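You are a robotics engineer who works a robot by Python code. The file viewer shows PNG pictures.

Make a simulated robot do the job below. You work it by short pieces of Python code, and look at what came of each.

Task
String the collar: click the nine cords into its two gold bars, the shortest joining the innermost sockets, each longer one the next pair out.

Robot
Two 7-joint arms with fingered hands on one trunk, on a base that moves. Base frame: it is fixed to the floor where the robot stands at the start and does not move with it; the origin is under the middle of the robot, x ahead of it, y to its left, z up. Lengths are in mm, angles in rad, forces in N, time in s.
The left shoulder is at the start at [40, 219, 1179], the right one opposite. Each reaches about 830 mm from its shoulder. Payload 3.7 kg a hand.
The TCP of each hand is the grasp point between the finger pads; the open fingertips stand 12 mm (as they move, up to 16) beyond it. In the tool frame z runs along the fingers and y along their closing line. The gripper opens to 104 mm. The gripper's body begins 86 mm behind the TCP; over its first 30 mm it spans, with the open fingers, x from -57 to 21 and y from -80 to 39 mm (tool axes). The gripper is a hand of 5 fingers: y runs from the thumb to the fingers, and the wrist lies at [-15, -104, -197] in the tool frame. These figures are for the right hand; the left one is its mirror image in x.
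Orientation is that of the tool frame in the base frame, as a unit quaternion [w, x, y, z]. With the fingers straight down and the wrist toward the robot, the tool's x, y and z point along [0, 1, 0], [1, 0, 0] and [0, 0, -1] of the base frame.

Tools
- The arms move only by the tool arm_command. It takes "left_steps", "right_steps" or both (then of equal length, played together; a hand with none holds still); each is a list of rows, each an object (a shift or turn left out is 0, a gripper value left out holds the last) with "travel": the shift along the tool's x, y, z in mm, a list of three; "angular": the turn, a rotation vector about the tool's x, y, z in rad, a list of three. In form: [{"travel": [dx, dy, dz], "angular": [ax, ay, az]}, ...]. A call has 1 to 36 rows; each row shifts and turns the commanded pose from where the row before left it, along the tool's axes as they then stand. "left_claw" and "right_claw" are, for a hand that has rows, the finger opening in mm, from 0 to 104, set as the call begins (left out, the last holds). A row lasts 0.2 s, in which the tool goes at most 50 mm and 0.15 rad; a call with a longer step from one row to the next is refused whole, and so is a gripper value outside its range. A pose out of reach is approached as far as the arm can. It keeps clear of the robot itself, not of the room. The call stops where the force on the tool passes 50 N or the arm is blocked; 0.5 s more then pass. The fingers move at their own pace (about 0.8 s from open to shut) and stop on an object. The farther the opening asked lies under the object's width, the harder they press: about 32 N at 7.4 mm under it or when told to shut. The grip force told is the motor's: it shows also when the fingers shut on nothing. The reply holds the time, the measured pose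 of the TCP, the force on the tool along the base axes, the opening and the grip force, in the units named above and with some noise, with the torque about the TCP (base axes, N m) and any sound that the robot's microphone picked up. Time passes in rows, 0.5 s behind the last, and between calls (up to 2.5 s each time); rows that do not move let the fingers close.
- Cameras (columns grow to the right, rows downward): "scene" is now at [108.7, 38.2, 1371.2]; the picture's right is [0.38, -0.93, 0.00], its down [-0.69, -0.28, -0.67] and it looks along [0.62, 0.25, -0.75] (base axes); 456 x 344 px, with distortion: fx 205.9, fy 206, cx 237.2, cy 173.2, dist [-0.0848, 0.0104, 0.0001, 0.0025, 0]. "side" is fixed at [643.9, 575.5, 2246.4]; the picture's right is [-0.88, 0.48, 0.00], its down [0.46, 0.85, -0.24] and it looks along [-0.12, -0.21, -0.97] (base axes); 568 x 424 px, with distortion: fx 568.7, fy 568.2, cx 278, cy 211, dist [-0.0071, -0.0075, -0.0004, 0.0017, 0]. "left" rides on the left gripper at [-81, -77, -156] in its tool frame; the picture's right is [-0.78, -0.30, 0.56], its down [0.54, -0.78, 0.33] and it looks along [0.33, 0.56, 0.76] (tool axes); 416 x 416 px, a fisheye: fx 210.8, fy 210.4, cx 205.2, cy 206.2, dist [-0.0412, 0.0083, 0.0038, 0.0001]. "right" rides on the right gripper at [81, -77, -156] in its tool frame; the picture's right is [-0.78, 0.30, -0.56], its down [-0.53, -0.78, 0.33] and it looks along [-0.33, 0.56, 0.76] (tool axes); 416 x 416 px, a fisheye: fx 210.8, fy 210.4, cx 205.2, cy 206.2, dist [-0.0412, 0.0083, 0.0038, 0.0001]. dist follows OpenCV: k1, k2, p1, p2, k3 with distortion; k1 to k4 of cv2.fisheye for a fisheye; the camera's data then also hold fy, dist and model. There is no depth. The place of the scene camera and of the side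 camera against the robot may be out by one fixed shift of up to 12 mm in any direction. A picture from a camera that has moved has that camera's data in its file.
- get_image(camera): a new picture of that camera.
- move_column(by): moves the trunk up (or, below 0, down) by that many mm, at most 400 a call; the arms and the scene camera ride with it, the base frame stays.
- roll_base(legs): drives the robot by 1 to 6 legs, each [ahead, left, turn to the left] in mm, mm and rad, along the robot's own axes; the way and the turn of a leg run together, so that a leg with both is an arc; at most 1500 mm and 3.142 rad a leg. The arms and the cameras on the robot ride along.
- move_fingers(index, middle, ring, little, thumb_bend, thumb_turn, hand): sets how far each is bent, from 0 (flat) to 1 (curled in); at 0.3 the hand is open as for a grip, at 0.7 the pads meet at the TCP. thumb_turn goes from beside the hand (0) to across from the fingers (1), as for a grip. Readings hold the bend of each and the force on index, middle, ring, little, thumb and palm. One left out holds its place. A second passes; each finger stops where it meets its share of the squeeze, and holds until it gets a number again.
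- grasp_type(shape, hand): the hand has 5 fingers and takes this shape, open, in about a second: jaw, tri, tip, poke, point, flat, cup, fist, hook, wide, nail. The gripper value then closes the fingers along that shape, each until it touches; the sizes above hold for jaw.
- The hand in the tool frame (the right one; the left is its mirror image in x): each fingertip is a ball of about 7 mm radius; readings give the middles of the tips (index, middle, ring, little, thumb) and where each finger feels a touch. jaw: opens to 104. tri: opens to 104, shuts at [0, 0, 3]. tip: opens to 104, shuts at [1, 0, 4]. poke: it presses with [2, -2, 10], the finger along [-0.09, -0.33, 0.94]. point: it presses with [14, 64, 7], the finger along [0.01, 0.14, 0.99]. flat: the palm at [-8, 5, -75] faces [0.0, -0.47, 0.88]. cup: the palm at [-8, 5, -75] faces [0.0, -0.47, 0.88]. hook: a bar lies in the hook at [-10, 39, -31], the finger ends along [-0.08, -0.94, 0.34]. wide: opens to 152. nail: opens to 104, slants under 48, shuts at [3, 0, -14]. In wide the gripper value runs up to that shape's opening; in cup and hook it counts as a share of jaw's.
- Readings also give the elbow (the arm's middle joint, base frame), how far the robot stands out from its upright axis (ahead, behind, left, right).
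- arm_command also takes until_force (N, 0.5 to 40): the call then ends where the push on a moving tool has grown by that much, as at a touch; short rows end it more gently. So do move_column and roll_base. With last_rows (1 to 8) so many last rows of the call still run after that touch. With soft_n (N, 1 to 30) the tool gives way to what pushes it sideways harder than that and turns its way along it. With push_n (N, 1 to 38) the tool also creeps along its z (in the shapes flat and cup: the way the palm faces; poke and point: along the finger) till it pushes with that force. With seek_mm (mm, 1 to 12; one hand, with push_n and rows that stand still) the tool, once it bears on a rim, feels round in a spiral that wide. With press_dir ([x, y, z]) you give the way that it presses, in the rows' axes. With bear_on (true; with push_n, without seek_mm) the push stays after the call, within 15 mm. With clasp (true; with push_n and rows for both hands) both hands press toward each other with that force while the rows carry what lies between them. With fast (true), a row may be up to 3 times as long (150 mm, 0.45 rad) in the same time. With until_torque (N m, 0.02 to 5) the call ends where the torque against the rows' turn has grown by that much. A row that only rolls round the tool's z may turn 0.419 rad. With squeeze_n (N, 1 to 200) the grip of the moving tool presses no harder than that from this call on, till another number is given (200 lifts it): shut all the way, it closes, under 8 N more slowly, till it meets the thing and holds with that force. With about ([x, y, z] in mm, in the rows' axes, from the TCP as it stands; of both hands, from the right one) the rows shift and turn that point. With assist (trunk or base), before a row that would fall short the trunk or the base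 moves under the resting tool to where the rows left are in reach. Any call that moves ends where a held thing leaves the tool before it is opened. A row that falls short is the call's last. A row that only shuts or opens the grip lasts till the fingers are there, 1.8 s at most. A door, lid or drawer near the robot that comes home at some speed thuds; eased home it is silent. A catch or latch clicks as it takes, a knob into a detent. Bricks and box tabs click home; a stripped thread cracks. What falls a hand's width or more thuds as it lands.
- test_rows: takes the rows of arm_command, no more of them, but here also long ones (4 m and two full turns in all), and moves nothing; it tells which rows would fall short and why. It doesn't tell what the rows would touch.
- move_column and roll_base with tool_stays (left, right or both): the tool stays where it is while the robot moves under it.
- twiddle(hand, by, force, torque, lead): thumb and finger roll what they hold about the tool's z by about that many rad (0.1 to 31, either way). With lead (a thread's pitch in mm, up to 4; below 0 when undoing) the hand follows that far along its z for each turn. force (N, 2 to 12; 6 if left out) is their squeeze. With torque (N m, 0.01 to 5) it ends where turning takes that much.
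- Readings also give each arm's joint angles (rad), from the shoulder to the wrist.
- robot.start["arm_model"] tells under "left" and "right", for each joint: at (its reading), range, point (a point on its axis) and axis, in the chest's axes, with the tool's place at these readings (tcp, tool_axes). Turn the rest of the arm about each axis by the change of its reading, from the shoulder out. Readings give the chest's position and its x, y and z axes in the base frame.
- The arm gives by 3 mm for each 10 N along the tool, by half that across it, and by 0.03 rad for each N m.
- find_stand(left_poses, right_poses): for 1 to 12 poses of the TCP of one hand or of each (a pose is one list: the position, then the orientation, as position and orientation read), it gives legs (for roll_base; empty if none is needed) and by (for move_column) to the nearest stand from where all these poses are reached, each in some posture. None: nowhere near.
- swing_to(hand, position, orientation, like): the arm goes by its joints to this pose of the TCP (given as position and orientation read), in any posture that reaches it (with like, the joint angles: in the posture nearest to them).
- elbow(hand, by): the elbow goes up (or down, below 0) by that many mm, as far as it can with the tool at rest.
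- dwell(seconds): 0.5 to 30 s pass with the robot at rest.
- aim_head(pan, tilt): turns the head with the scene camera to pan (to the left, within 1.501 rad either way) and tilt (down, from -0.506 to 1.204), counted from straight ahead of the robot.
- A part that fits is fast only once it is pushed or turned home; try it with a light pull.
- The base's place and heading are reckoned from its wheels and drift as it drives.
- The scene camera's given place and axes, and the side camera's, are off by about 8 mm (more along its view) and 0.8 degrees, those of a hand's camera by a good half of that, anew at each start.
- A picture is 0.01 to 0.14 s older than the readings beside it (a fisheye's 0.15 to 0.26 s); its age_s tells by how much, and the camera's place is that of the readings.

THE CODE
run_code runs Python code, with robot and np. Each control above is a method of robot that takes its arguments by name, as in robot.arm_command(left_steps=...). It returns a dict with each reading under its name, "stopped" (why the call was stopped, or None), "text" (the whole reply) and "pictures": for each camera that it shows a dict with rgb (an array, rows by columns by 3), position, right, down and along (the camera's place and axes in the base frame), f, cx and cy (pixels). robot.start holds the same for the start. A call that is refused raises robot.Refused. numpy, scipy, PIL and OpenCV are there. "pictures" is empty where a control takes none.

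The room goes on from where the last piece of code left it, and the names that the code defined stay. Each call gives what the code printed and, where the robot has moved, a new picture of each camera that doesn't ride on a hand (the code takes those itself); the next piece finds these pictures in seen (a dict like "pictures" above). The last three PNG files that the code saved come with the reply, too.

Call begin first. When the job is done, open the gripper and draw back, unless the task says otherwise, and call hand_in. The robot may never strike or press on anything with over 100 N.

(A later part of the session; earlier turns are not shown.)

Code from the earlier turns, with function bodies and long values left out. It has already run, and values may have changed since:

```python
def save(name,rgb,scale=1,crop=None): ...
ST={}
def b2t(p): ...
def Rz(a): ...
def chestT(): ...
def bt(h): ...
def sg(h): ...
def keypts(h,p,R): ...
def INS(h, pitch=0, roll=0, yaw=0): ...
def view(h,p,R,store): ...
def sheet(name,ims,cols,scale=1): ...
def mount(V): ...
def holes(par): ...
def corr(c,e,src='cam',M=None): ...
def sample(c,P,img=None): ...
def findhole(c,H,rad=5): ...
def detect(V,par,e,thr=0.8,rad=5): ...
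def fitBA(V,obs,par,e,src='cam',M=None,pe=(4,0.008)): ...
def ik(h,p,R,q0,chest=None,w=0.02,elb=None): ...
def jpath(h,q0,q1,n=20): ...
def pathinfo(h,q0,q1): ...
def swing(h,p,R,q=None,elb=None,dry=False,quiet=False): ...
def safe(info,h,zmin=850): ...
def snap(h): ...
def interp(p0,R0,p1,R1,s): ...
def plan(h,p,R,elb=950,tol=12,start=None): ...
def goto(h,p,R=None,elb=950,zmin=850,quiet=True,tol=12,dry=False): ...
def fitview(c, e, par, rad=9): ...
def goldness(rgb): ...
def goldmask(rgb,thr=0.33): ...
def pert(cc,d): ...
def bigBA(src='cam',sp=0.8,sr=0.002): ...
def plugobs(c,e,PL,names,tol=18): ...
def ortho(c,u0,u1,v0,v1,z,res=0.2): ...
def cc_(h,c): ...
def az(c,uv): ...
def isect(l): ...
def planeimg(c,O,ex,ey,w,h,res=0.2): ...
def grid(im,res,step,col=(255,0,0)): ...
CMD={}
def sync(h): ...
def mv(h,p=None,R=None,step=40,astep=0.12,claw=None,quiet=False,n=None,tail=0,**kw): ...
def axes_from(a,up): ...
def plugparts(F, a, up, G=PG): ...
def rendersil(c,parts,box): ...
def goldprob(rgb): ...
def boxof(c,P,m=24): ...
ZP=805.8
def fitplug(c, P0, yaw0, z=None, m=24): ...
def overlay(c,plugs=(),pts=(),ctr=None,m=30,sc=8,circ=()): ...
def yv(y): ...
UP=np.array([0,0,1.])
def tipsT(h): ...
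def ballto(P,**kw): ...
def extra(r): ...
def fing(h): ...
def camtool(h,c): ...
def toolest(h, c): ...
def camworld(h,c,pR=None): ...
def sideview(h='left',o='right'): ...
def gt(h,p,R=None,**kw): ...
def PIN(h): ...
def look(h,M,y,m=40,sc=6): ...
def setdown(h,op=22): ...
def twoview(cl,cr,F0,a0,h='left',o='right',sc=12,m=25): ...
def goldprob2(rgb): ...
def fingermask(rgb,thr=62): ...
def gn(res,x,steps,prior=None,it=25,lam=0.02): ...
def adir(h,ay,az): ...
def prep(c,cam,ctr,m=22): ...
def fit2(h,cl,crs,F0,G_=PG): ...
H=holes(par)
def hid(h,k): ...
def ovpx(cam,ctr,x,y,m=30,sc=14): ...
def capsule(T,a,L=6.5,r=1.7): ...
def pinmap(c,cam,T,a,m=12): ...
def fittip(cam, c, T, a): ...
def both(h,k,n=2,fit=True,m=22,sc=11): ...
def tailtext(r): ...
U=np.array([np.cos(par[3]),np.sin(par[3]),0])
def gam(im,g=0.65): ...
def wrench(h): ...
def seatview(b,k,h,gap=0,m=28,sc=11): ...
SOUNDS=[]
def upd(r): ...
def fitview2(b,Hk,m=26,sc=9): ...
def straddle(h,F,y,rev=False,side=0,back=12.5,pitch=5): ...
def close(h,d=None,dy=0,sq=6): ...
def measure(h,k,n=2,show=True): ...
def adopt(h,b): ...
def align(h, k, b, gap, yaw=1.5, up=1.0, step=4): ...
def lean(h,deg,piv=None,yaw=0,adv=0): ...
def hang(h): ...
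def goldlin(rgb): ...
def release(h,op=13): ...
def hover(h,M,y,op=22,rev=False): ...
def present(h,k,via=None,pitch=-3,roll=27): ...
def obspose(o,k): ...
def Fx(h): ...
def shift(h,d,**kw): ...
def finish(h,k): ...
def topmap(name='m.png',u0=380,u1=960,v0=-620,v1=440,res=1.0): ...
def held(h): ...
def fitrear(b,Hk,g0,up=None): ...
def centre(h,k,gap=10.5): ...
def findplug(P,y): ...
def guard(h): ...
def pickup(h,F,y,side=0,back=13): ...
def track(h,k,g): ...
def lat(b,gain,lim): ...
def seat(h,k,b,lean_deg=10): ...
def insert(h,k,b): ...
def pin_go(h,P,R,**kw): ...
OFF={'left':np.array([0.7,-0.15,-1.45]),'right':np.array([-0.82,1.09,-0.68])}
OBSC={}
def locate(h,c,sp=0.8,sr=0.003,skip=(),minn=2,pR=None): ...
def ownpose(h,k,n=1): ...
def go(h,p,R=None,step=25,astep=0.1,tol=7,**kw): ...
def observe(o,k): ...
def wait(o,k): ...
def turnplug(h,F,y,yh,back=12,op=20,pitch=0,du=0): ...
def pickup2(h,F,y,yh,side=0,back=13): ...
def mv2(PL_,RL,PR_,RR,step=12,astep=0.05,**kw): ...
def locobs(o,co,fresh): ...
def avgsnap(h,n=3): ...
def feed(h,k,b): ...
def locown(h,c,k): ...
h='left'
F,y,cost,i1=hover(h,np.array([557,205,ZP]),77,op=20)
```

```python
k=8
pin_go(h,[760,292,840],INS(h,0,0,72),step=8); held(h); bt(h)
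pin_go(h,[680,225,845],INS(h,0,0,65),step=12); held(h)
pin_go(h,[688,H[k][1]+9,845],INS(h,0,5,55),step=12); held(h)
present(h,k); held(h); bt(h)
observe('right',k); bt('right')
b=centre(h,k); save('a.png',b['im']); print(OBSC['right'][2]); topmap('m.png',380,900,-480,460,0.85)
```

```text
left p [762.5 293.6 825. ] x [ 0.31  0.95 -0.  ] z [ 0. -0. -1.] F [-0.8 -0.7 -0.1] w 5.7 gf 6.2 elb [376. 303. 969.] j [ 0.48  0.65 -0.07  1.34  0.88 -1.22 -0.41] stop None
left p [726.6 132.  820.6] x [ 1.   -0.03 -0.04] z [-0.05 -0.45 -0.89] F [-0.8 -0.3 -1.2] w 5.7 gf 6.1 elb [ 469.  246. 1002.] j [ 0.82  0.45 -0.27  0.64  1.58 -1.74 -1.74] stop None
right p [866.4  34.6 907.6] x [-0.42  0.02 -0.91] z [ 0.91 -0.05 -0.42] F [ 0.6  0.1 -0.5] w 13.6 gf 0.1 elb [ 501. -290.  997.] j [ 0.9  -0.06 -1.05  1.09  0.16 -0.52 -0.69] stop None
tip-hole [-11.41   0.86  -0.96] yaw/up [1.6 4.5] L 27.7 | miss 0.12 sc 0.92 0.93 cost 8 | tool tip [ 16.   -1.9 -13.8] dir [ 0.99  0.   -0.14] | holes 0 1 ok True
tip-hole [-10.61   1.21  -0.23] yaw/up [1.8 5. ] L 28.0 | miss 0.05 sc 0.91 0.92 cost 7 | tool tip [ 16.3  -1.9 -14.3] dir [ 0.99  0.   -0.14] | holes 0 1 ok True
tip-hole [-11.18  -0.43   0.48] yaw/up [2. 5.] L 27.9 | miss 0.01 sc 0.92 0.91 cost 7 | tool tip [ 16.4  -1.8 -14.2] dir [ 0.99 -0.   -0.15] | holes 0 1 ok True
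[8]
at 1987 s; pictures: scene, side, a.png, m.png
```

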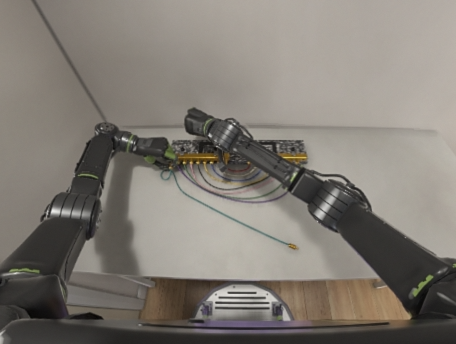

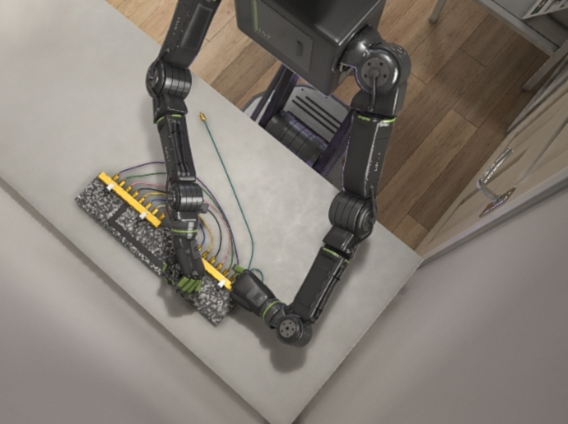

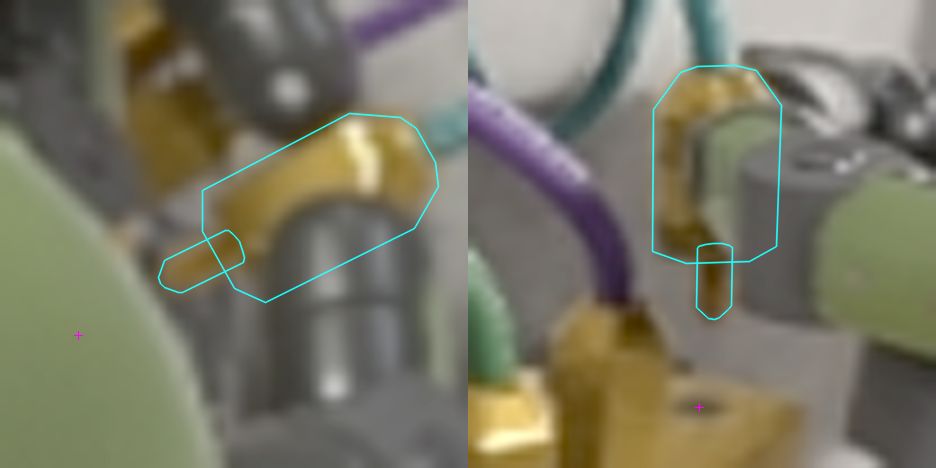

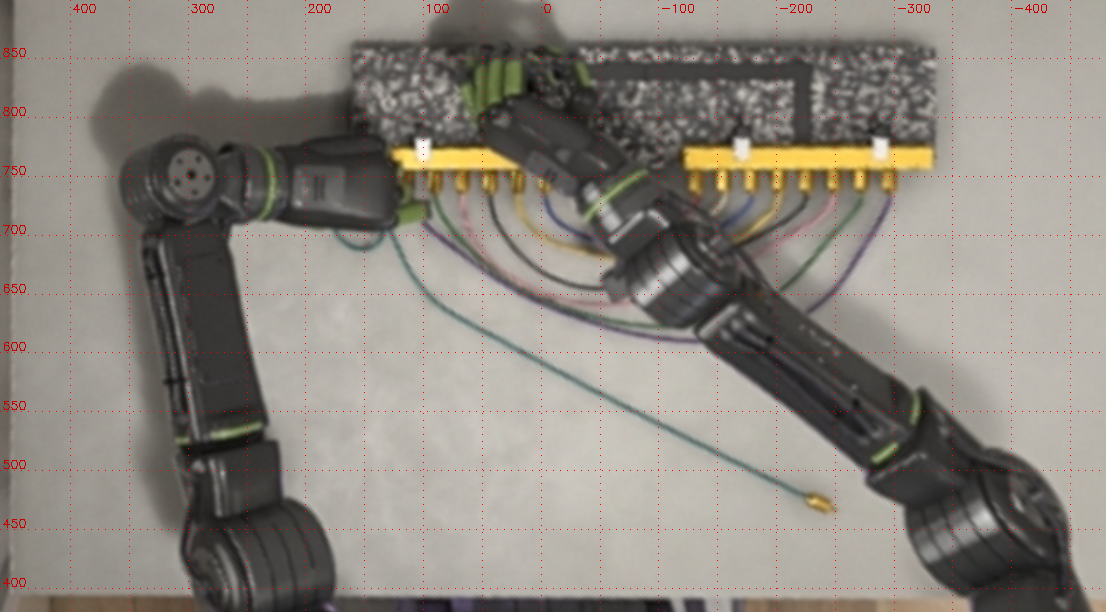

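```python
wait('right',8); go('right',[800,-200,938],INS('right',45,0,-20),tol=12)
shift(h,[-15,0,4]); pin_go(h,[688,H[k][1]+12,845],INS(h,0,5,55),step=12); held(h)
pin_go(h,[685,225,850],INS(h,0,0,65),step=12); pin_go(h,[735,280,855],INS(h,0,0,72),step=10); held(h)
i1=topmap(None,420,880,-340,460,1.0)
pin_go(h,[650,250,925],INS(h,0,0,80),step=12); held(h); bt(h)
pin_go(h,[610,215,900],INS(h,0,0,80),step=12); held(h); bt(h)
i2=topmap(None,420,880,-340,460,1.0); save('m.png',np.vstack([i1,i2]))
```

```text
left p [651.6 252.9 909.8] x [0.18 0.98 0.  ] z [ 0.01  0.   -1.  ] F [-0.5  0.5 -0.7] w 5.6 gf 6.0 elb [311. 296. 932.] j [ 0.19  0.6   0.23  2.03  0.75 -1.62 -0.06] stop None
left p [610.7 218.5 887.3] x [0.18 0.98 0.  ] z [ 0.01  0.   -1.  ] F [ 0.2 -0.2 -0.4] w 5.6 gf 6.1 elb [270. 274. 914.] j [ 0.02  0.52  0.25  2.2   0.68 -1.6  -0.02] stop None
at 2006 s; pictures: scene, side, m.png
```

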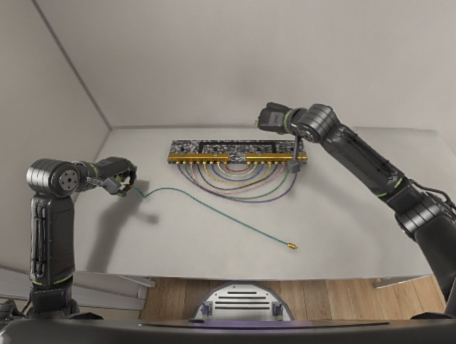

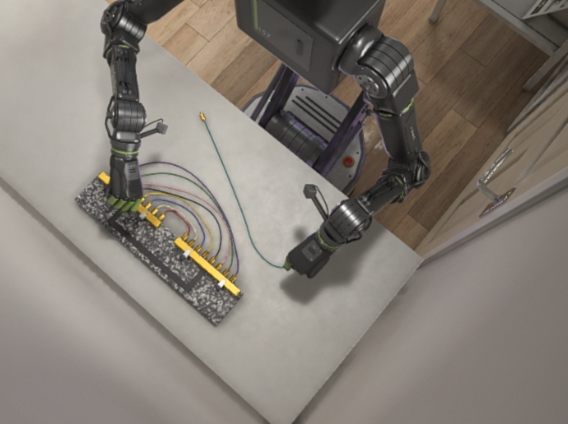

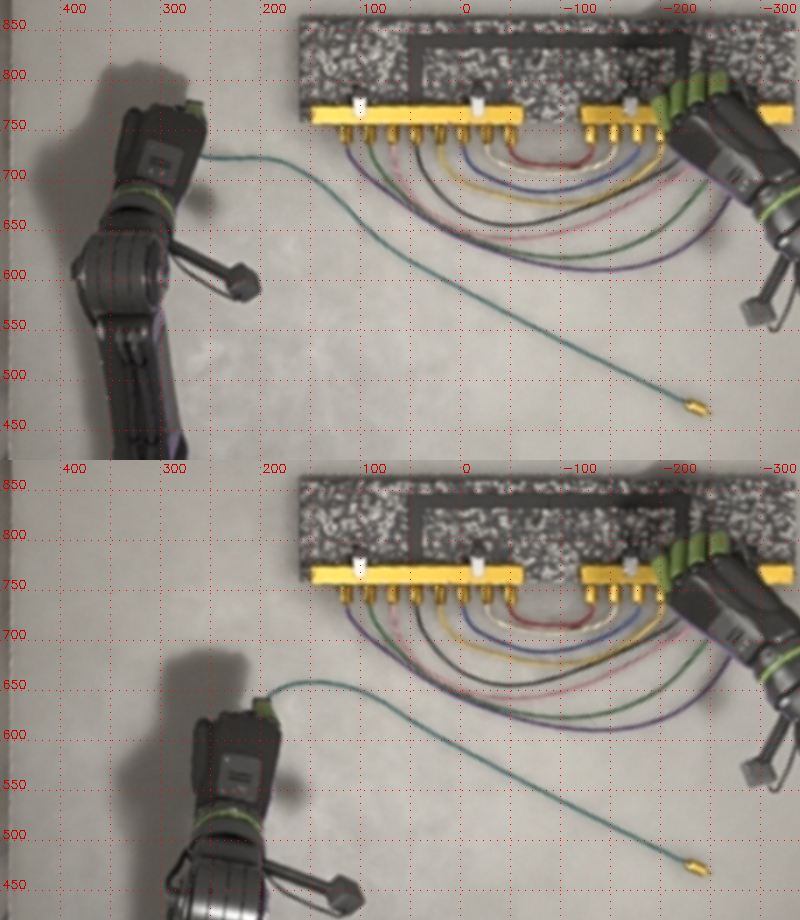

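```python
pin_go(h,[605,275,930],INS(h,0,0,92),step=12); held(h); bt(h)
pin_go(h,[570,288,935],INS(h,0,0,95),step=12); held(h); bt(h)
i1=topmap(None,420,880,-340,460,1.0)
pin_go(h,[575,245,870],INS(h,0,0,75),step=12); held(h); bt(h)
pin_go(h,[640,200,850],INS(h,0,0,55),step=12); held(h)
pin_go(h,[690,H[k][1]+12,845],INS(h,0,5,40),step=12); held(h)
i2=topmap(None,420,880,-340,460,1.0); save('m.png',np.vstack([i1,i2]))
```

```text
left p [604.9 278.4 915.6] x [-0.03  1.   -0.  ] z [ 0. -0. -1.] F [ 0.3 -0.  -0.7] w 5.6 gf 5.9 elb [276. 293. 925.] j [ 0.04  0.58  0.39  2.18  0.68 -1.68  0.08] stop None
left p [570.6 291.  921.3] x [-0.08  1.    0.  ] z [ 0.  0. -1.] F [-0.6 -0.9 -0.1] w 5.6 gf 5.5 elb [245. 293. 922.] j [-0.06  0.57  0.51  2.28  0.7  -1.72  0.09] stop None
left p [576.  247.5 852.8] x [0.27 0.96 0.  ] z [ 0.  0. -1.] F [-0.8  1.   1.2] w 5.6 gf 6.0 elb [218. 273. 915.] j [-0.16  0.52  0.41  2.17  0.8  -1.49 -0.24] stop None
at 2014 s; pictures: scene, side, m.png
```

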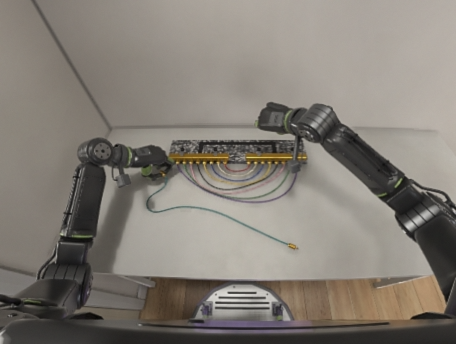

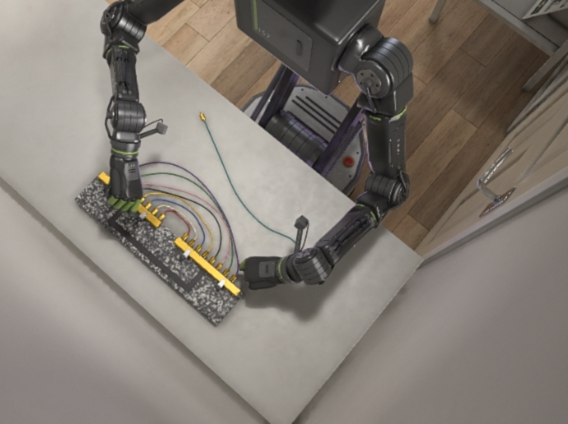

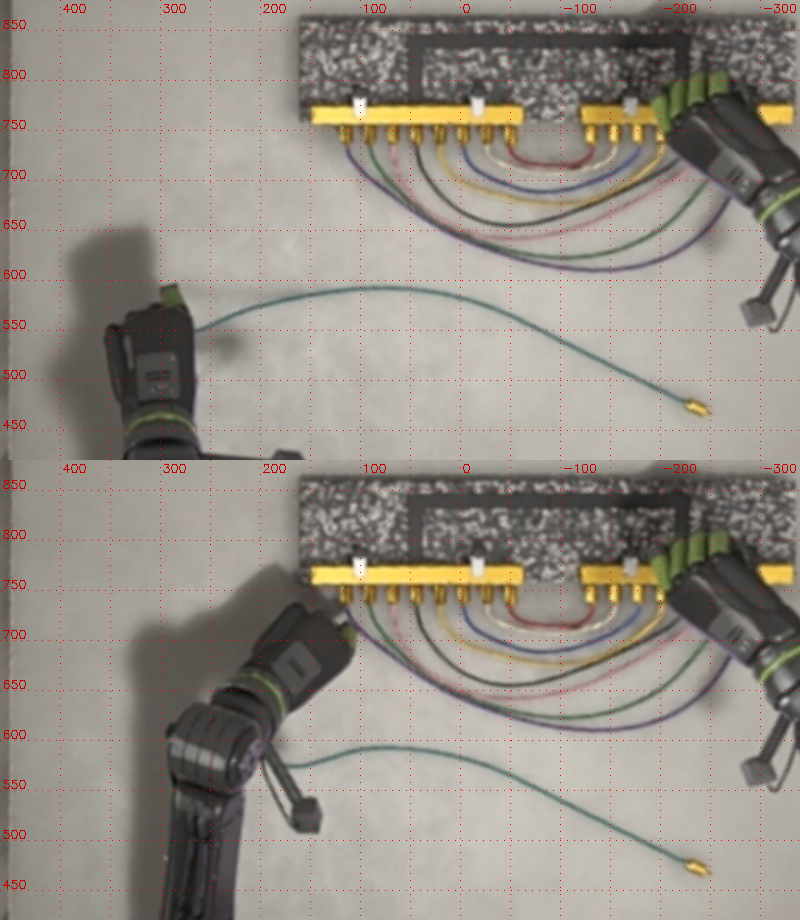

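```python
present(h,k); held(h); bt(h)
observe('right',k); bt('right')
b=centre(h,k); save('b.png',b['im'],0.75); print(OBSC['right'][2])
assert b['ok'] and OBSC['right'][2] and np.abs((b['T']-H[hid(h,k)])[1:]).max()<1.5
b,ok=insert(h,k,b); print(ok)
```

```text
left p [725.  133.7 821.9] x [ 1.   -0.03 -0.04] z [-0.05 -0.45 -0.89] F [-0.3  0.4  0.3] w 5.6 gf 6.1 elb [469. 236. 998.] j [ 0.81  0.42 -0.15  0.66  1.48 -1.79 -1.74] stop None
right p [866.1  36.4 907.5] x [-0.42  0.01 -0.91] z [ 0.9  -0.05 -0.42] F [-0.8 -0.   0.5] w 13.6 gf 0.1 elb [ 508. -293. 1006.] j [ 0.95 -0.04 -1.13  1.09  0.16 -0.52 -0.6 ] stop None
tip-hole [-12.33   2.79  -0.64] yaw/up [3.7 6.8] L 27.7 | miss 0.40 sc 0.92 0.88 cost 7 | tool tip [ 16.   -2.1 -14.3] dir [ 0.98 -0.01 -0.19] | holes 0 1 ok True
tip-hole [-11.38   0.49  -0.22] yaw/up [4.5 7. ] L 27.9 | miss 0.24 sc 0.92 0.91 cost 6 | tool tip [ 15.7  -2.7 -15. ] dir [ 0.98 -0.02 -0.2 ] | holes 0 1 ok True
[8]
before feed 5 [-3.32 -1.68 -0.7 ]
  depth [2.12 0.16 0.7 ] F [-1.3  1.  -0.6] T [-0.01  0.04  0.01]
  depth [2.14 0.15 0.73] F [-1.8  0.7 -1. ] T [-0.01 -0.02  0.04]
  gap 4.6 (-2.8,-2.8) back 12.0 F -1.4,1.0,-1.2 n0,1
  gap 5.0 (-3.0,-2.5) back 11.5 F -0.5,0.4,-0.9 n0,1
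  gap 5.9 (-3.4,-0.7) back 10.8 F -1.4,-0.8,-1.4 n0,1
  gap 5.4 (1.3,0.4) back 9.7 F -0.1,-0.2,0.0 n0,1
  gap 5.8 (-1.7,-0.4) back 10.2 F -1.5,-0.7,-0.1 n0,1
  gap 5.6 (-0.3,0.8) back 10.0 F -2.1,-0.8,-0.6 n0,1
  gap 5.0 (0.2,-0.6) back 10.1 F -2.6,0.6,-1.5 n0,1
  gap 4.1 (-0.3,-0.3) back 9.8 F -5.8,0.6,-4.1 n0,1
  gap 3.2 (0.6,-1.5) back 10.1 F -4.9,-0.7,-2.2 n0,1
  gap 2.5 (0.1,-0.8) back 9.9 F -6.2,-0.2,-2.6 n0,1
  gap 0.8 (-0.8,-0.8) back 10.2 F -5.8,0.1,-2.5 n0,1
   SOUND: heard: snap
  gap -0.4 (0.2,-0.9) back 10.1 F -5.4,-1.0,-2.4 n0,1
hand [ 2.8  6.2 27.1] snapped True
home push -6.0 pull F [ 3.2 -2.6 -2.3] T [ 0.02  0.06 -0.04] lever v 13 z 18
released F [-0.3  0.4  0. ] T [-0.    0.02  0.  ] 13.5 None
True
at 2077 s; pictures: scene, side, b.png, a.png
```

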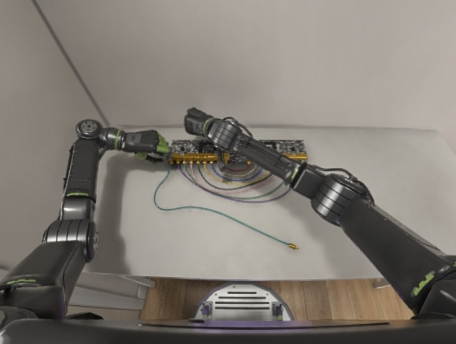

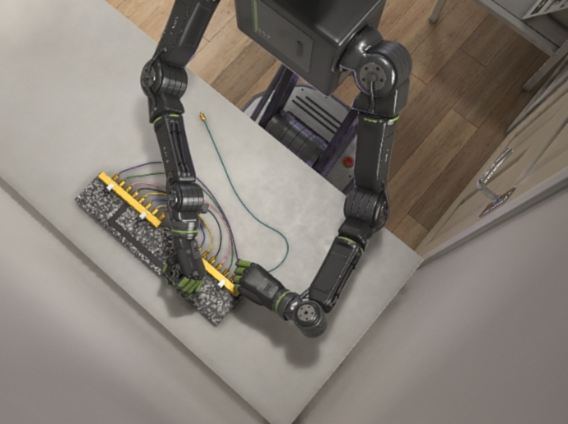

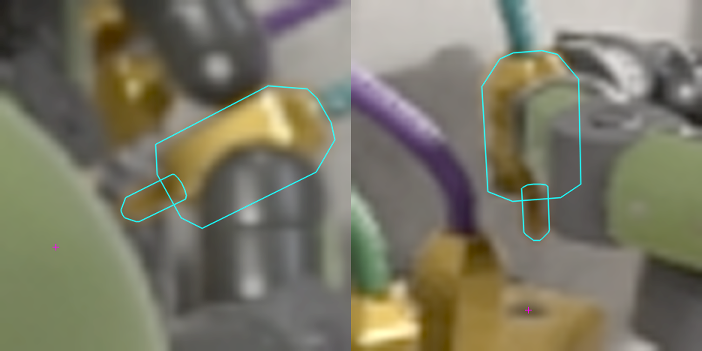

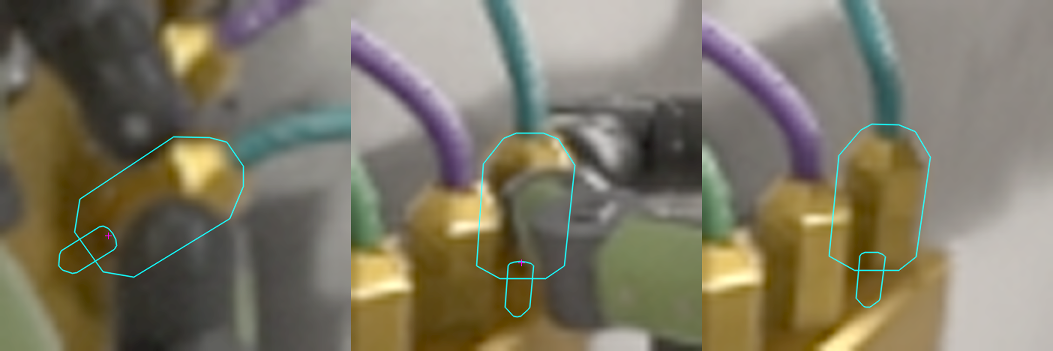

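```python
wait('right',8); go('right',[770,-220,925],INS('right',35,0,-40),tol=12)
go('left',[740,140,905],INS('left',25,12,5)); go('left',[790,60,915],INS('left',45,0,20),tol=12)
h='right'; go(h,[660,-260,870],INS(h,5,0,-90))
upd(robot.move_column(by=float(min(50,ST['trunk travel left (down, up)'][1])))); sync('left'); sync('right'); print(chestT()[0])
go(h,[540,-240,860],INS(h,0,0,-112)); bt(h)
F,y,cost,i1=hover(h,np.array([472,-236,ZP]),-115,op=20); guard(h); bt(h); save('b.png',i1)
```

```text
[ 207.57 -105.39 1232.3 ]
right p [ 539.8 -239.3  861.8] x [0.38 0.92 0.  ] z [ 0.  0. -1.] F [ 0.4 -0.3  0.3] w 13.6 gf 0.2 elb [ 266. -413.  930.] j [ 0.01  0.32 -0.7   2.33 -0.34 -1.82  1.02] stop None
hover [ 470.4 -244.9  805.8] -114.8 0.098 off [1.7 1.3 3.2]
right p [ 460.6 -219.1  836.9] x [0.42 0.91 0.01] z [ 0.    0.01 -1.  ] F [ 0.4  1.5 -0.5] w 18.5 gf 0.0 elb [ 198. -414.  932.] j [-0.19  0.34 -0.9   2.38 -0.6  -1.8   1.18] stop None
at 2095 s; pictures: scene, side, b.png
```

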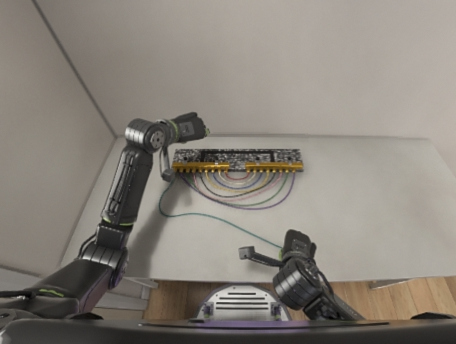

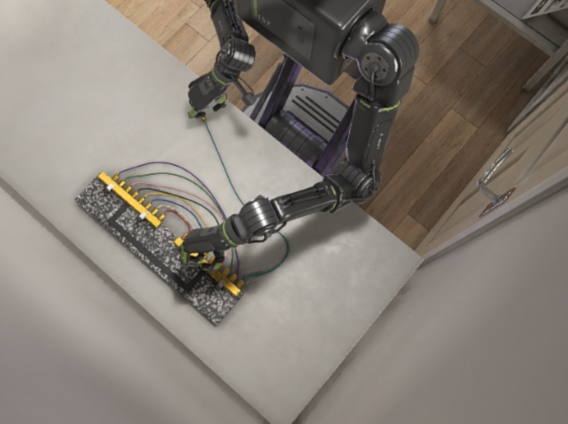

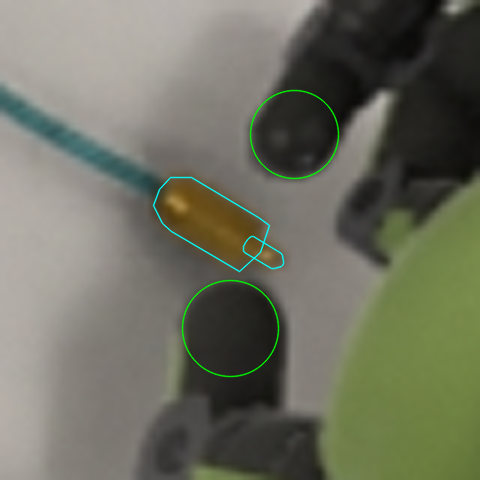

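```python
pickup(h,F,y); bt(h); k=8
pin_go(h,[485,-270,838],INS(h,0,0,-108),step=10); held(h)
pin_go(h,[535,-365,842],INS(h,0,0,-95),step=12); held(h); guard(h)
pin_go(h,[620,-375,895],INS(h,0,0,-75),step=12); held(h); bt(h); bt('left')
upd(robot.elbow(hand='right',by=25)); upd(robot.elbow(hand='left',by=15))
upd(robot.move_column(by=-50)); sync('left'); sync('right'); print(chestT()[0]); held(h); guard(h); guard('left'); bt(h); bt('left')
topmap('m.png',420,880,-480,300,0.8)
```

```text
straddle [ 469.2 -245.1  805.8] -114.1 0.094 plug off pinch (tool) [-0.6 -0.4 -0. ] z 796.9 None
z at table 792.8 w 6.1 touch [[3.2, 4.6, -10.4], [4.8, -6.2, -10.3]]
right p [ 474.2 -235.2  803. ] x [0.41 0.91 0.  ] z [-0.  0. -1.] F [-0.7  0.7  0.3] w 6.1 gf 5.8 elb [ 196. -436.  939.] j [-0.21  0.4  -0.82  2.29 -0.52 -1.66  1.23] stop None
right p [ 621.8 -377.4  879.2] x [-0.26  0.97 -0.  ] z [-0. -0. -1.] F [-0.1 -0.2 -0.5] w 5.3 gf 6.3 elb [ 269. -546. 1005.] j [ 0.01  0.78 -0.17  2.13  0.65 -1.24  0.26] stop None
left p [789.6  58.2 964.3] x [0.67 0.24 0.71] z [ 0.66  0.25 -0.71] F [-0.4 -0.1 -1.2] w 13.5 gf 0.0 elb [391. 200. 966.] j [ 0.45  0.3  -0.27  1.83  0.53 -1.19 -1.1 ] stop None
[ 206.62 -107.81 1184.4 ]
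right p [ 620.5 -378.4  829.4] x [-0.25  0.97  0.  ] z [ 0.  0. -1.] F [ 0.5 -0.9  0.3] w 5.5 gf 5.6 elb [ 272. -564.  979.] j [ 0.04  0.88 -0.26  2.13  0.66 -1.17  0.36] stop None
left p [790.4  59.2 913.3] x [0.66 0.24 0.71] z [ 0.66  0.25 -0.71] F [-0.1  0.3  0.4] w 13.5 gf 0.0 elb [400. 228. 929.] j [ 0.48  0.4  -0.37  1.83  0.56 -1.13 -1.  ] stop None
at 2116 s; pictures: scene, side, a.png, m.png
```

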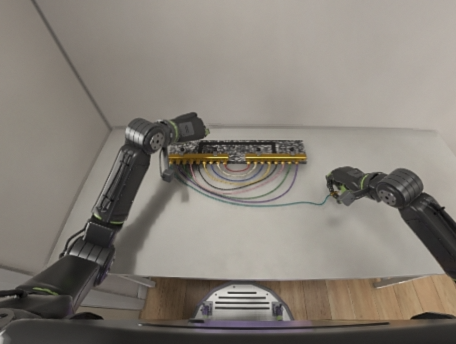

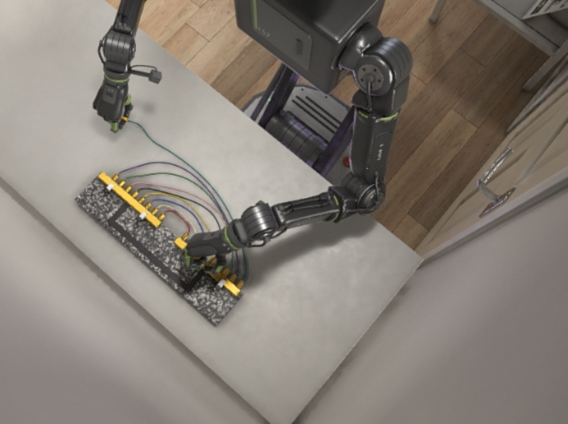

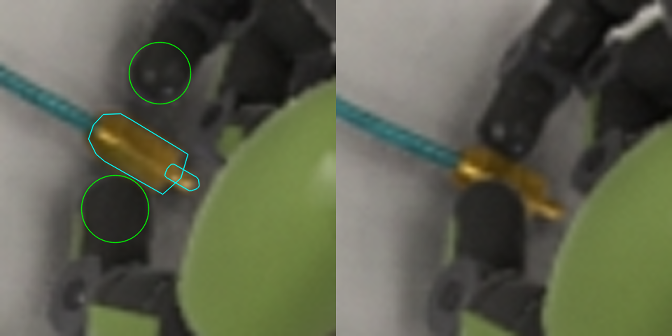

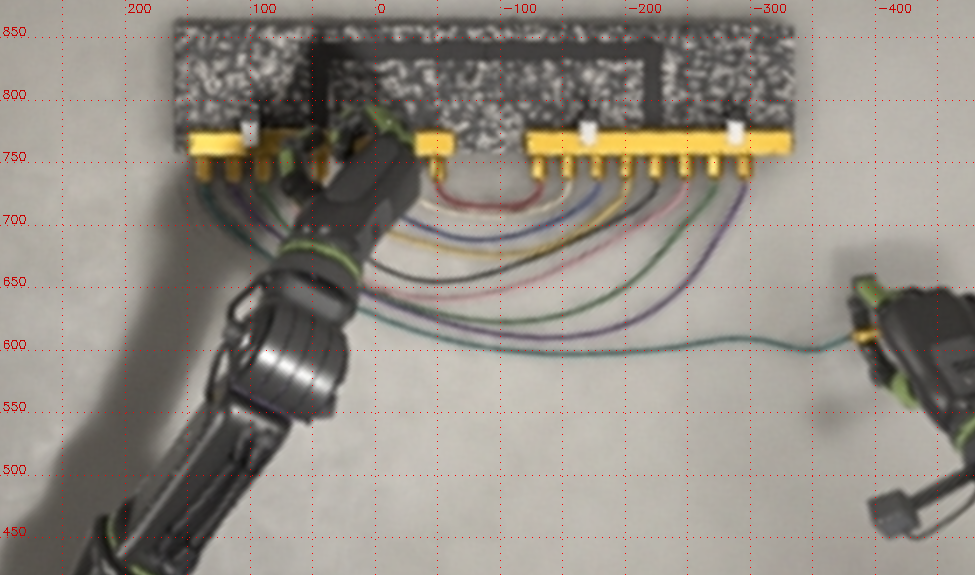

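```python
pin_go(h,[695,H[9+k][1]-7,845],INS(h,0,5,-45),step=12); held(h)
present(h,k); held(h); bt(h)
observe('left',k); bt('left')
b=centre(h,k); save('b.png',b['im'],0.75); print(OBSC['left'][2])
assert b['ok'] and OBSC['left'][2] and np.abs((b['T']-H[hid(h,k)])[1:]).max()<1.5
b,ok=insert(h,k,b); print(ok)
```

```text
right p [ 727.1 -302.2  821. ] x [-1.   -0.03  0.05] z [-0.05  0.45 -0.89] F [ 0.8 -0.9 -0.5] w 5.5 gf 5.9 elb [ 460. -460.  999.] j [ 0.79  0.48 -0.49  0.79  1.78 -1.59 -1.64] stop None
left p [ 862.3 -203.6  907.4] x [0.42 0.02 0.91] z [ 0.9   0.05 -0.42] F [ 0.1  0.5 -0.4] w 13.5 gf 0.1 elb [478. 104. 967.] j [ 0.78  0.01 -0.88  1.24  0.25 -0.56 -0.94] stop None
tip-hole [-14.25   0.01  -0.77] yaw/up [-0.1  3.3] L 27.8 | miss 0.36 sc 0.92 0.85 cost 5 | tool tip [-16.8  -2.5 -13.1] dir [-0.99  0.03 -0.1 ] | holes 0 1 ok True
tip-hole [-9.32  0.33  1.3 ] yaw/up [-2.7  3.8] L 27.6 | miss 0.31 sc 0.86 0.85 cost 3 | tool tip [-16.5  -2.6 -12.7] dir [-0.99 -0.01 -0.13] | holes 0 1 ok True
tip-hole [-9.74  0.23  0.06] yaw/up [-2.5  3.9] L 27.7 | miss 0.20 sc 0.91 0.81 cost 3 | tool tip [-16.5  -2.6 -12.5] dir [-0.99 -0.   -0.13] | holes 0 1 ok True
[17]
before feed 3 [-2.45  0.16  0.23]
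  depth [ 0.76 -0.05 -0.43] F [-0.5  0.6 -0.1] T [ 0.02  0.01 -0.01]
  depth [ 1.6   0.49 -0.2 ] F [-1.3  0.8  0.4] T [ 0.01 -0.03  0.02]
  depth [ 1.75  0.55 -0.71] F [-1.9  0.1  0.4] T [-0.   -0.03  0.01]
  gap 5.6 (1.3,-3.2) back 12.1 F -1.3,0.8,0.0 n0,1
  gap 5.2 (2.9,-1.0) back 12.2 F -2.0,0.2,-0.4 n0,1
  gap 5.0 (1.0,-1.9) back 11.7 F -1.7,2.0,-1.0 n0,1
  gap 5.5 (-0.0,-0.6) back 12.0 F -1.1,1.6,-1.1 n0,1
  gap 5.3 (-0.3,-1.8) back 11.6 F -2.6,0.4,-3.4 n0,1
  gap 4.1 (-0.1,-2.0) back 12.1 F -4.3,1.0,-0.9 n0,1
  gap 3.2 (0.6,-1.4) back 11.7 F -5.3,0.9,-2.0 n0,1
  gap 2.5 (0.1,-1.4) back 11.6 F -6.5,2.2,-1.8 n0,1
  gap 2.3 (2.1,-1.2) back 11.5 F -7.8,1.4,-1.7 n0,1
   SOUND: heard: snap
  gap 0.2 (3.7,-0.2) back 10.1 F -5.6,2.5,-2.7 n0,1
hand [-2.9  5.9 26.8] snapped True
home push -5.5 pull F [ 2.9  0.2 -2.6] T [0.03 0.06 0.  ]
released F [-0.6 -0.5  0.4] T [-0.   -0.01  0.03] 13.4 None
True
at 2185 s; pictures: scene, side, b.png, a.png
```

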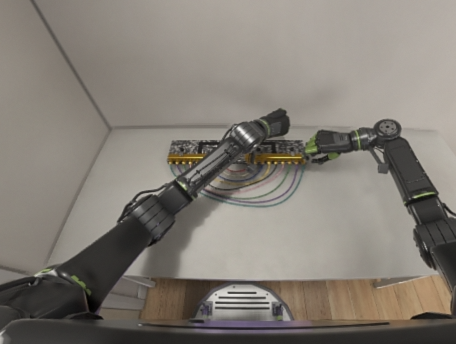

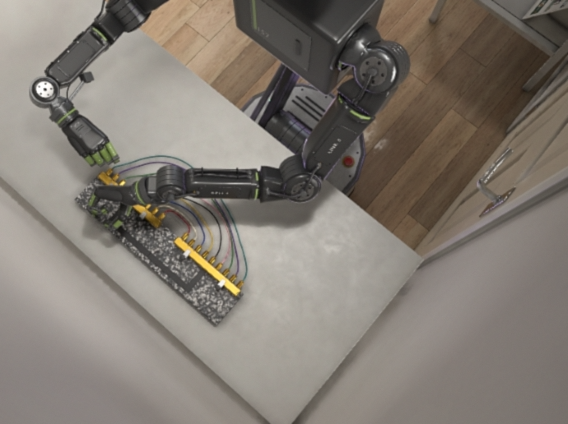

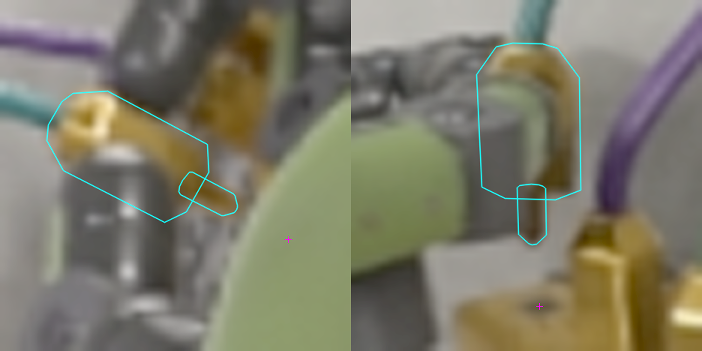

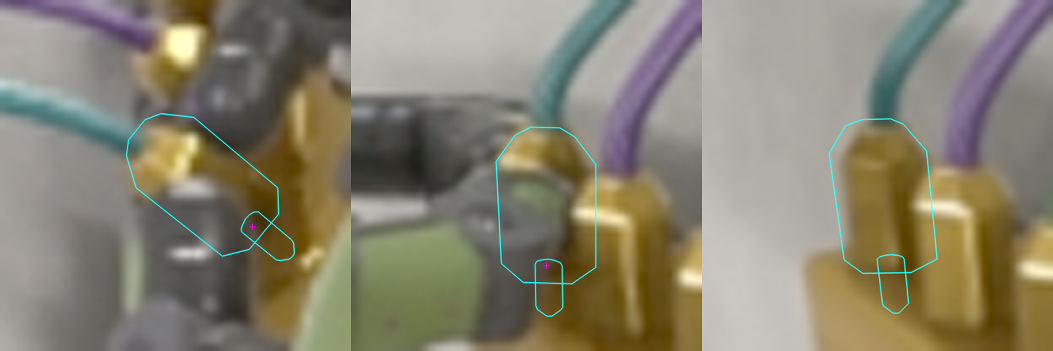

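```python
wait('left',8); go('left',[800,40,930],INS('left',30,0,45),tol=12); go('left',[825,135,890],INS('left',0,0,90),tol=12)
go('right',[740,-320,905],INS('right',15,5,-40)); go('right',[825,-305,890],INS('right',0,0,-90),tol=12)
ims=[]
for h,(v0,v1) in(('left',(-75,165)),('right',(-335,-95))):
    c=avgsnap(h,3); w=camworld(h,c); print(w['position'].round(0)); ims.append(gam(ortho(w,690,785,v0,v1,831,0.22)))
save('a.png',np.vstack(ims))
print([ (round(t),s) for t,s in SOUNDS])
```

```text
[ 753.   59. 1045.]
[ 741. -221. 1054.]
[(582, 'heard: snap'), (660, 'heard: snap'), (751, 'heard: snap'), (820, 'heard: snap'), (902, 'heard: snap'), (977, 'heard: snap'), (1054, 'heard: snap'), (1133, 'heard: snap'), (1298, 'heard: snap'), (1372, 'heard: snap'), (1468, 'heard: snap'), (1546, 'heard: snap'), (1632, 'heard: snap'), (1717, 'heard: snap'), (1819, 'heard: snap'), (1919, 'heard: snap'), (2067, 'heard: snap'), (2174, 'heard: snap')]
at 2203 s; pictures: scene, side, a.png
```

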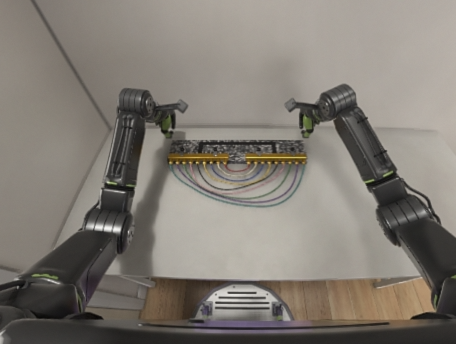

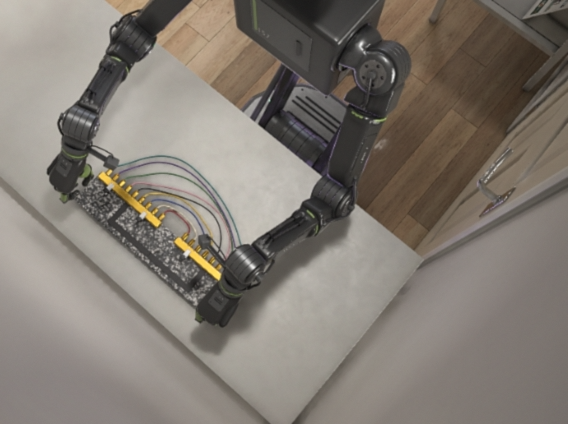

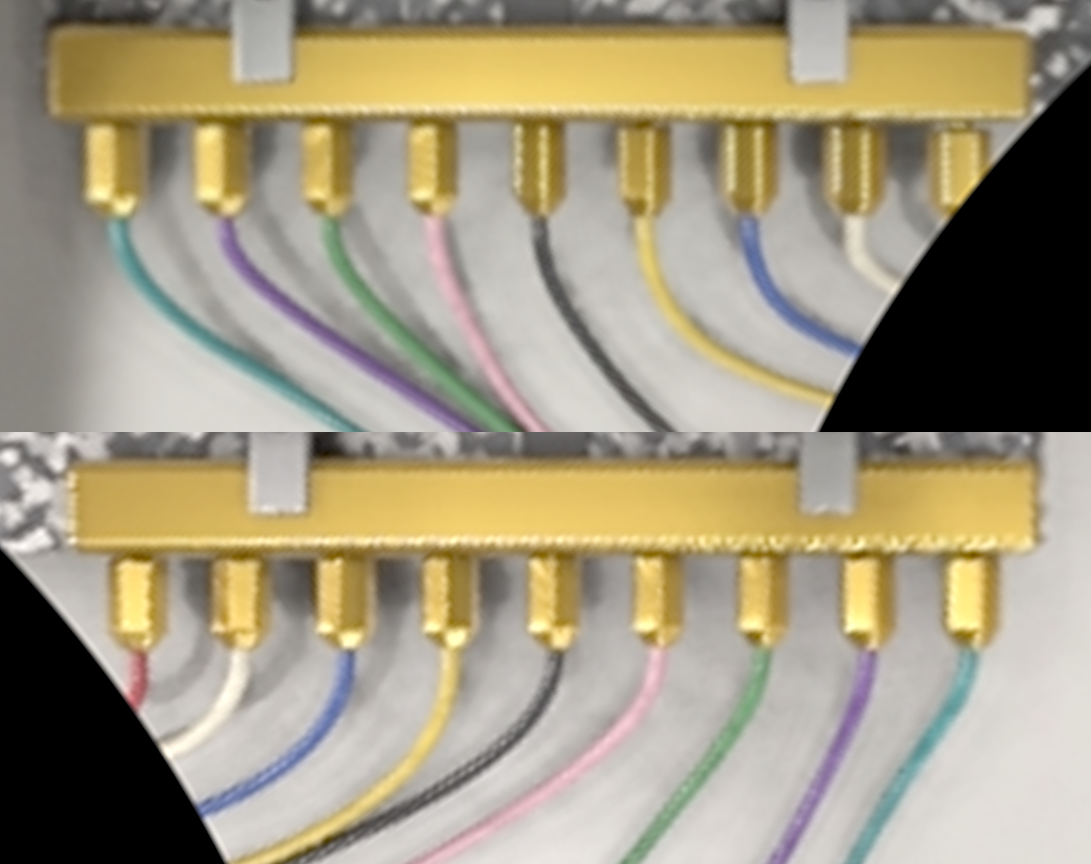

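```python
go('right',[800,-340,920],INS('right',10,0,-70),tol=12)
h='left'; go(h,[820,35,885],INS(h,0,0,90),tol=12); bt(h)
c=avgsnap(h,4); w=camworld(h,c); print(w['position'].round(0))
im=gam(ortho(w,715,780,-145,55,831,0.17)); save('a.png',im)
g=ortho(w,725,770,-145,55,831,0.1).astype(float); gold=(g[...,0]-g[...,2])/(g[...,0]+g[...,2]+12)
for i in(3,2,1,0,9):
    col=int((55-H[i][1])/0.1); pr=gold[:,max(col-55,0):col+55].mean(1); print(i,np.round(pr[110:200:6],2))
```

```text
left p [819.1  34.4 884.5] x [0.01 1.   0.  ] z [ 0.  0. -1.] F [0.  0.1 0.5] w 13.5 gf 0.1 elb [471. 169. 970.] j [ 0.75  0.21 -0.48  1.46  0.23 -1.45  0.44] stop None
[ 748.  -42. 1038.]
3 [0.59 0.58 0.55 0.53 0.49 0.46 0.46 0.48 0.5  0.51 0.51 0.51 0.51 0.5  0.5 ]
2 [0.6  0.71 0.66 0.56 0.49 0.47 0.48 0.5  0.51 0.52 0.51 0.51 0.51 0.51 0.51]
1 [0.5  0.59 0.6  0.57 0.51 0.46 0.46 0.47 0.49 0.5  0.51 0.51 0.5  0.5  0.5 ]
0 [0.46 0.46 0.41 0.38 0.39 0.44 0.46 0.45 0.46 0.48 0.49 0.5  0.5  0.5  0.5 ]
9 [0.37 0.39 0.53 0.67 0.56 0.47 0.44 0.45 0.48 0.5  0.5  0.49 0.5  0.5  0.49]
at 2208 s; pictures: scene, side, a.png
```

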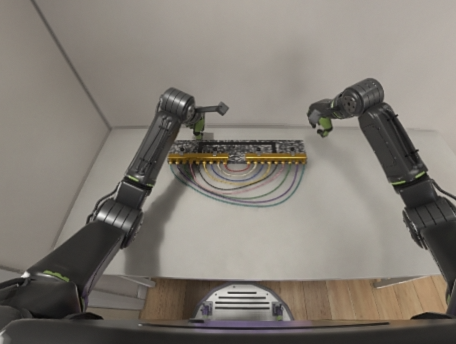

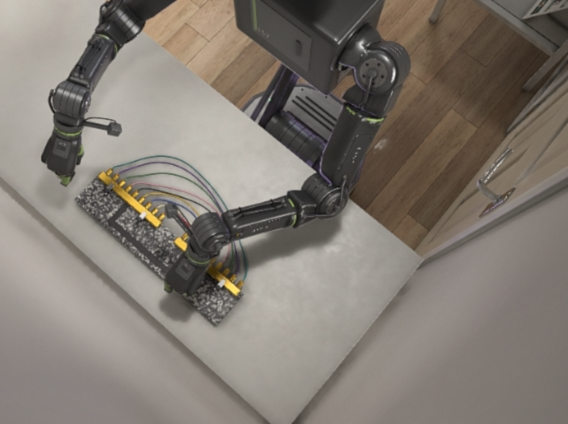

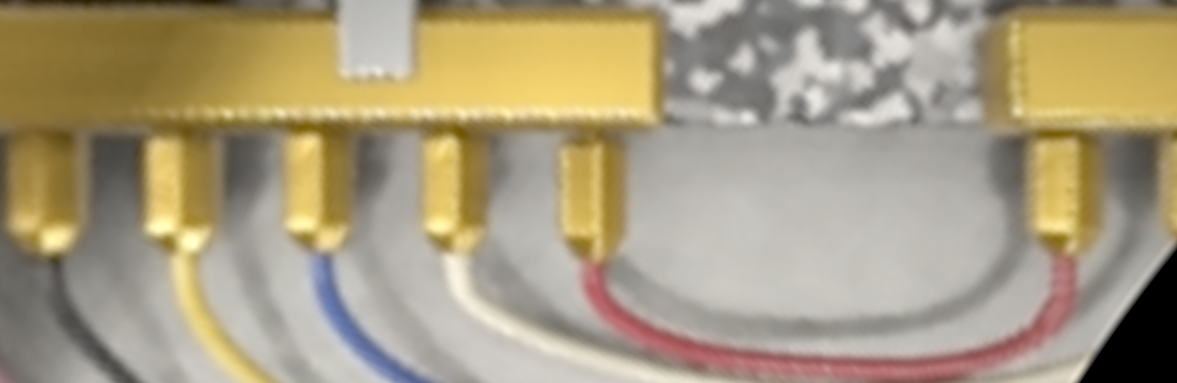

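```python
go('left',[800,130,925],INS('left',45,0,10),tol=12); go('left',[866,62,908],INS('left',65,0,3),tol=12)
h='right'; Hk=H[0]; Rf=INS(h,6,27,-2); A_=np.array([3,-2.4,-10.4])
pf=Hk-13*U-Rf@A_-OFF[h]
go(h,[735,-130,900],INS(h,12,20,-8),claw=15); go(h,pf-Rf[:,2]*22+[-2,0,4],Rf,step=10,tail=2)
p,R=toolest(h,avgsnap(h,3)); e=p-CMD[h][0]; print('err',e.round(1)); bt(h)
r=mv(h,pf-e-Rf[:,2]*6,Rf,step=3,until_force=3,quiet=True,tail=1)
def vw():
    c=avgsnap(h,2); co=avgsnap('left',2); p,R=toolest(h,c)
    print('grip point - plug axis',(p+OFF[h]+R@A_-(Hk-13*U)).round(1),wrench(h),ST.get(h+'_touch'))
    return gam(np.hstack([overlay(x,[(Hk-1.5*U,U,UP)],ctr=Hk-13*U,m=30,sc=8) for x in(camworld(h,c,(p+OFF[h],R)),camworld('left',co))])),p+OFF[h]+R@A_-(Hk-13*U)
im,d=vw(); save('a.png',im)
```

```text
err [-0.1 -0.  -0.1]
right p [743.  -48.4 847.4] x [-0.99  0.09 -0.09] z [ 0.12  0.45 -0.89] F [0.7 0.6 0.7] w 14.9 gf 0.0 elb [ 463. -363.  959.] j [ 0.72  0.16 -0.64  1.15  1.49 -1.08 -1.24] stop None
grip point - plug axis [-0.6 -0.9  4.8] F [-0.5  0.6  0.5] T [0.01 0.01 0.01] None
at 2230 s; pictures: scene, side, a.png
```

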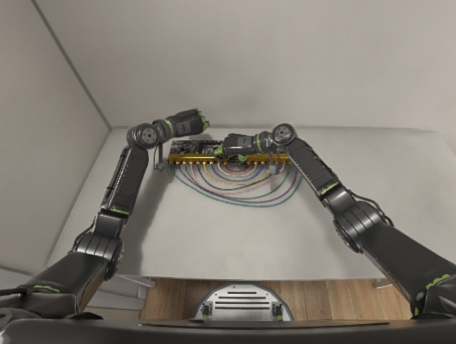

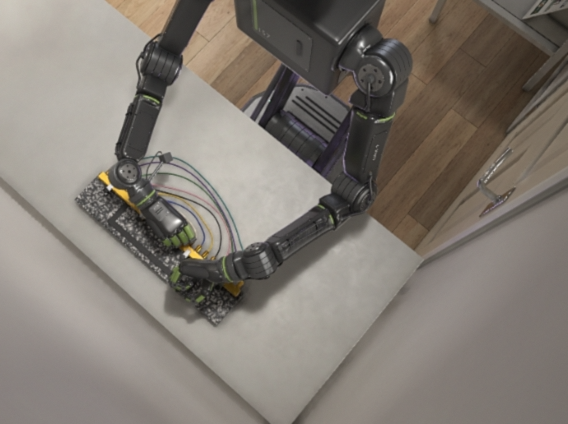

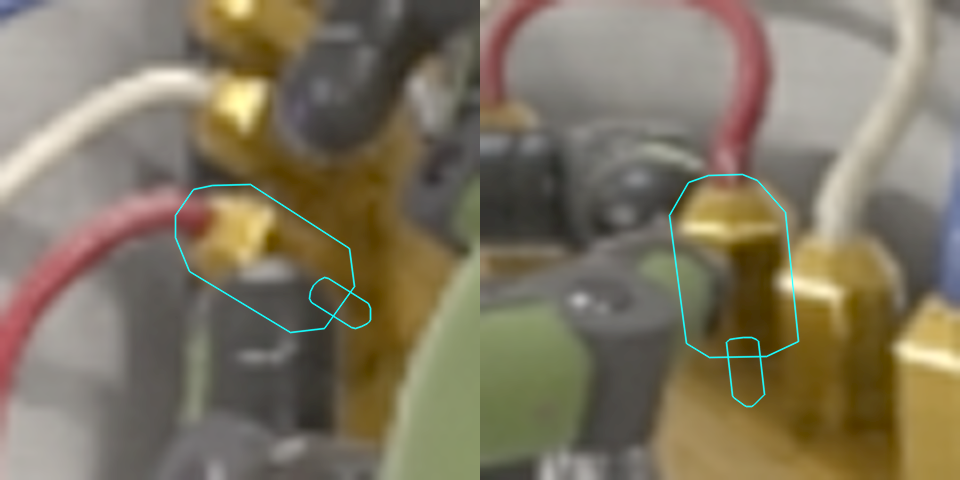

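```python
r=mv(h,CMD[h][0]-d+[0.5,0,0],step=1.5,until_force=3,quiet=True,tail=1)
im,d=vw()
mv(h,claw=0,squeeze_n=6,tail=8,quiet=True); fing(h)
for i in range(3):
    upd(robot.dwell(seconds=1.0)); F=b2t(ST[h+'_contact_force']); print(F.round(1))
    if np.abs(F[1:]).max()<1.3: break
    shift(h,np.clip(F*[0,0.25,0.3],-1,1))
im2,d=vw(); save('a.png',np.vstack([im,im2]),0.8)
```

```text
grip point - plug axis [ 0.2  0.8 -0.2] F [-0.4 -1.  -0.2] T [ 0.02  0.02 -0.05] None
{'width': 6.0, 'finger_force': 5.8, 'shape': 'nail', 'bend': [0.75, 1.0, 1.0, 1.0, 0.5, 1.0], 'finger forces': [5.0, 0.0, 0.0, 0.0, 5.3, 0.0], 'touch': [[1.6, 4.2, -10.0], None, None, None, [-0.1, -8.2, -8.3]]} [[4.7, 8.9, -14.1], [3.1, -13.4, -14.6]]
[ 1.  -0.4  0.5]
grip point - plug axis [ 0.3  0.7 -0.2] F [ 0.8 -1.3 -1.1] T [0.01 0.01 0.  ] [[1.6, 3.2, -8.8], None, None, None, [-0.4, -7.5, -8.6]]
at 2238 s; pictures: scene, side, a.png
```

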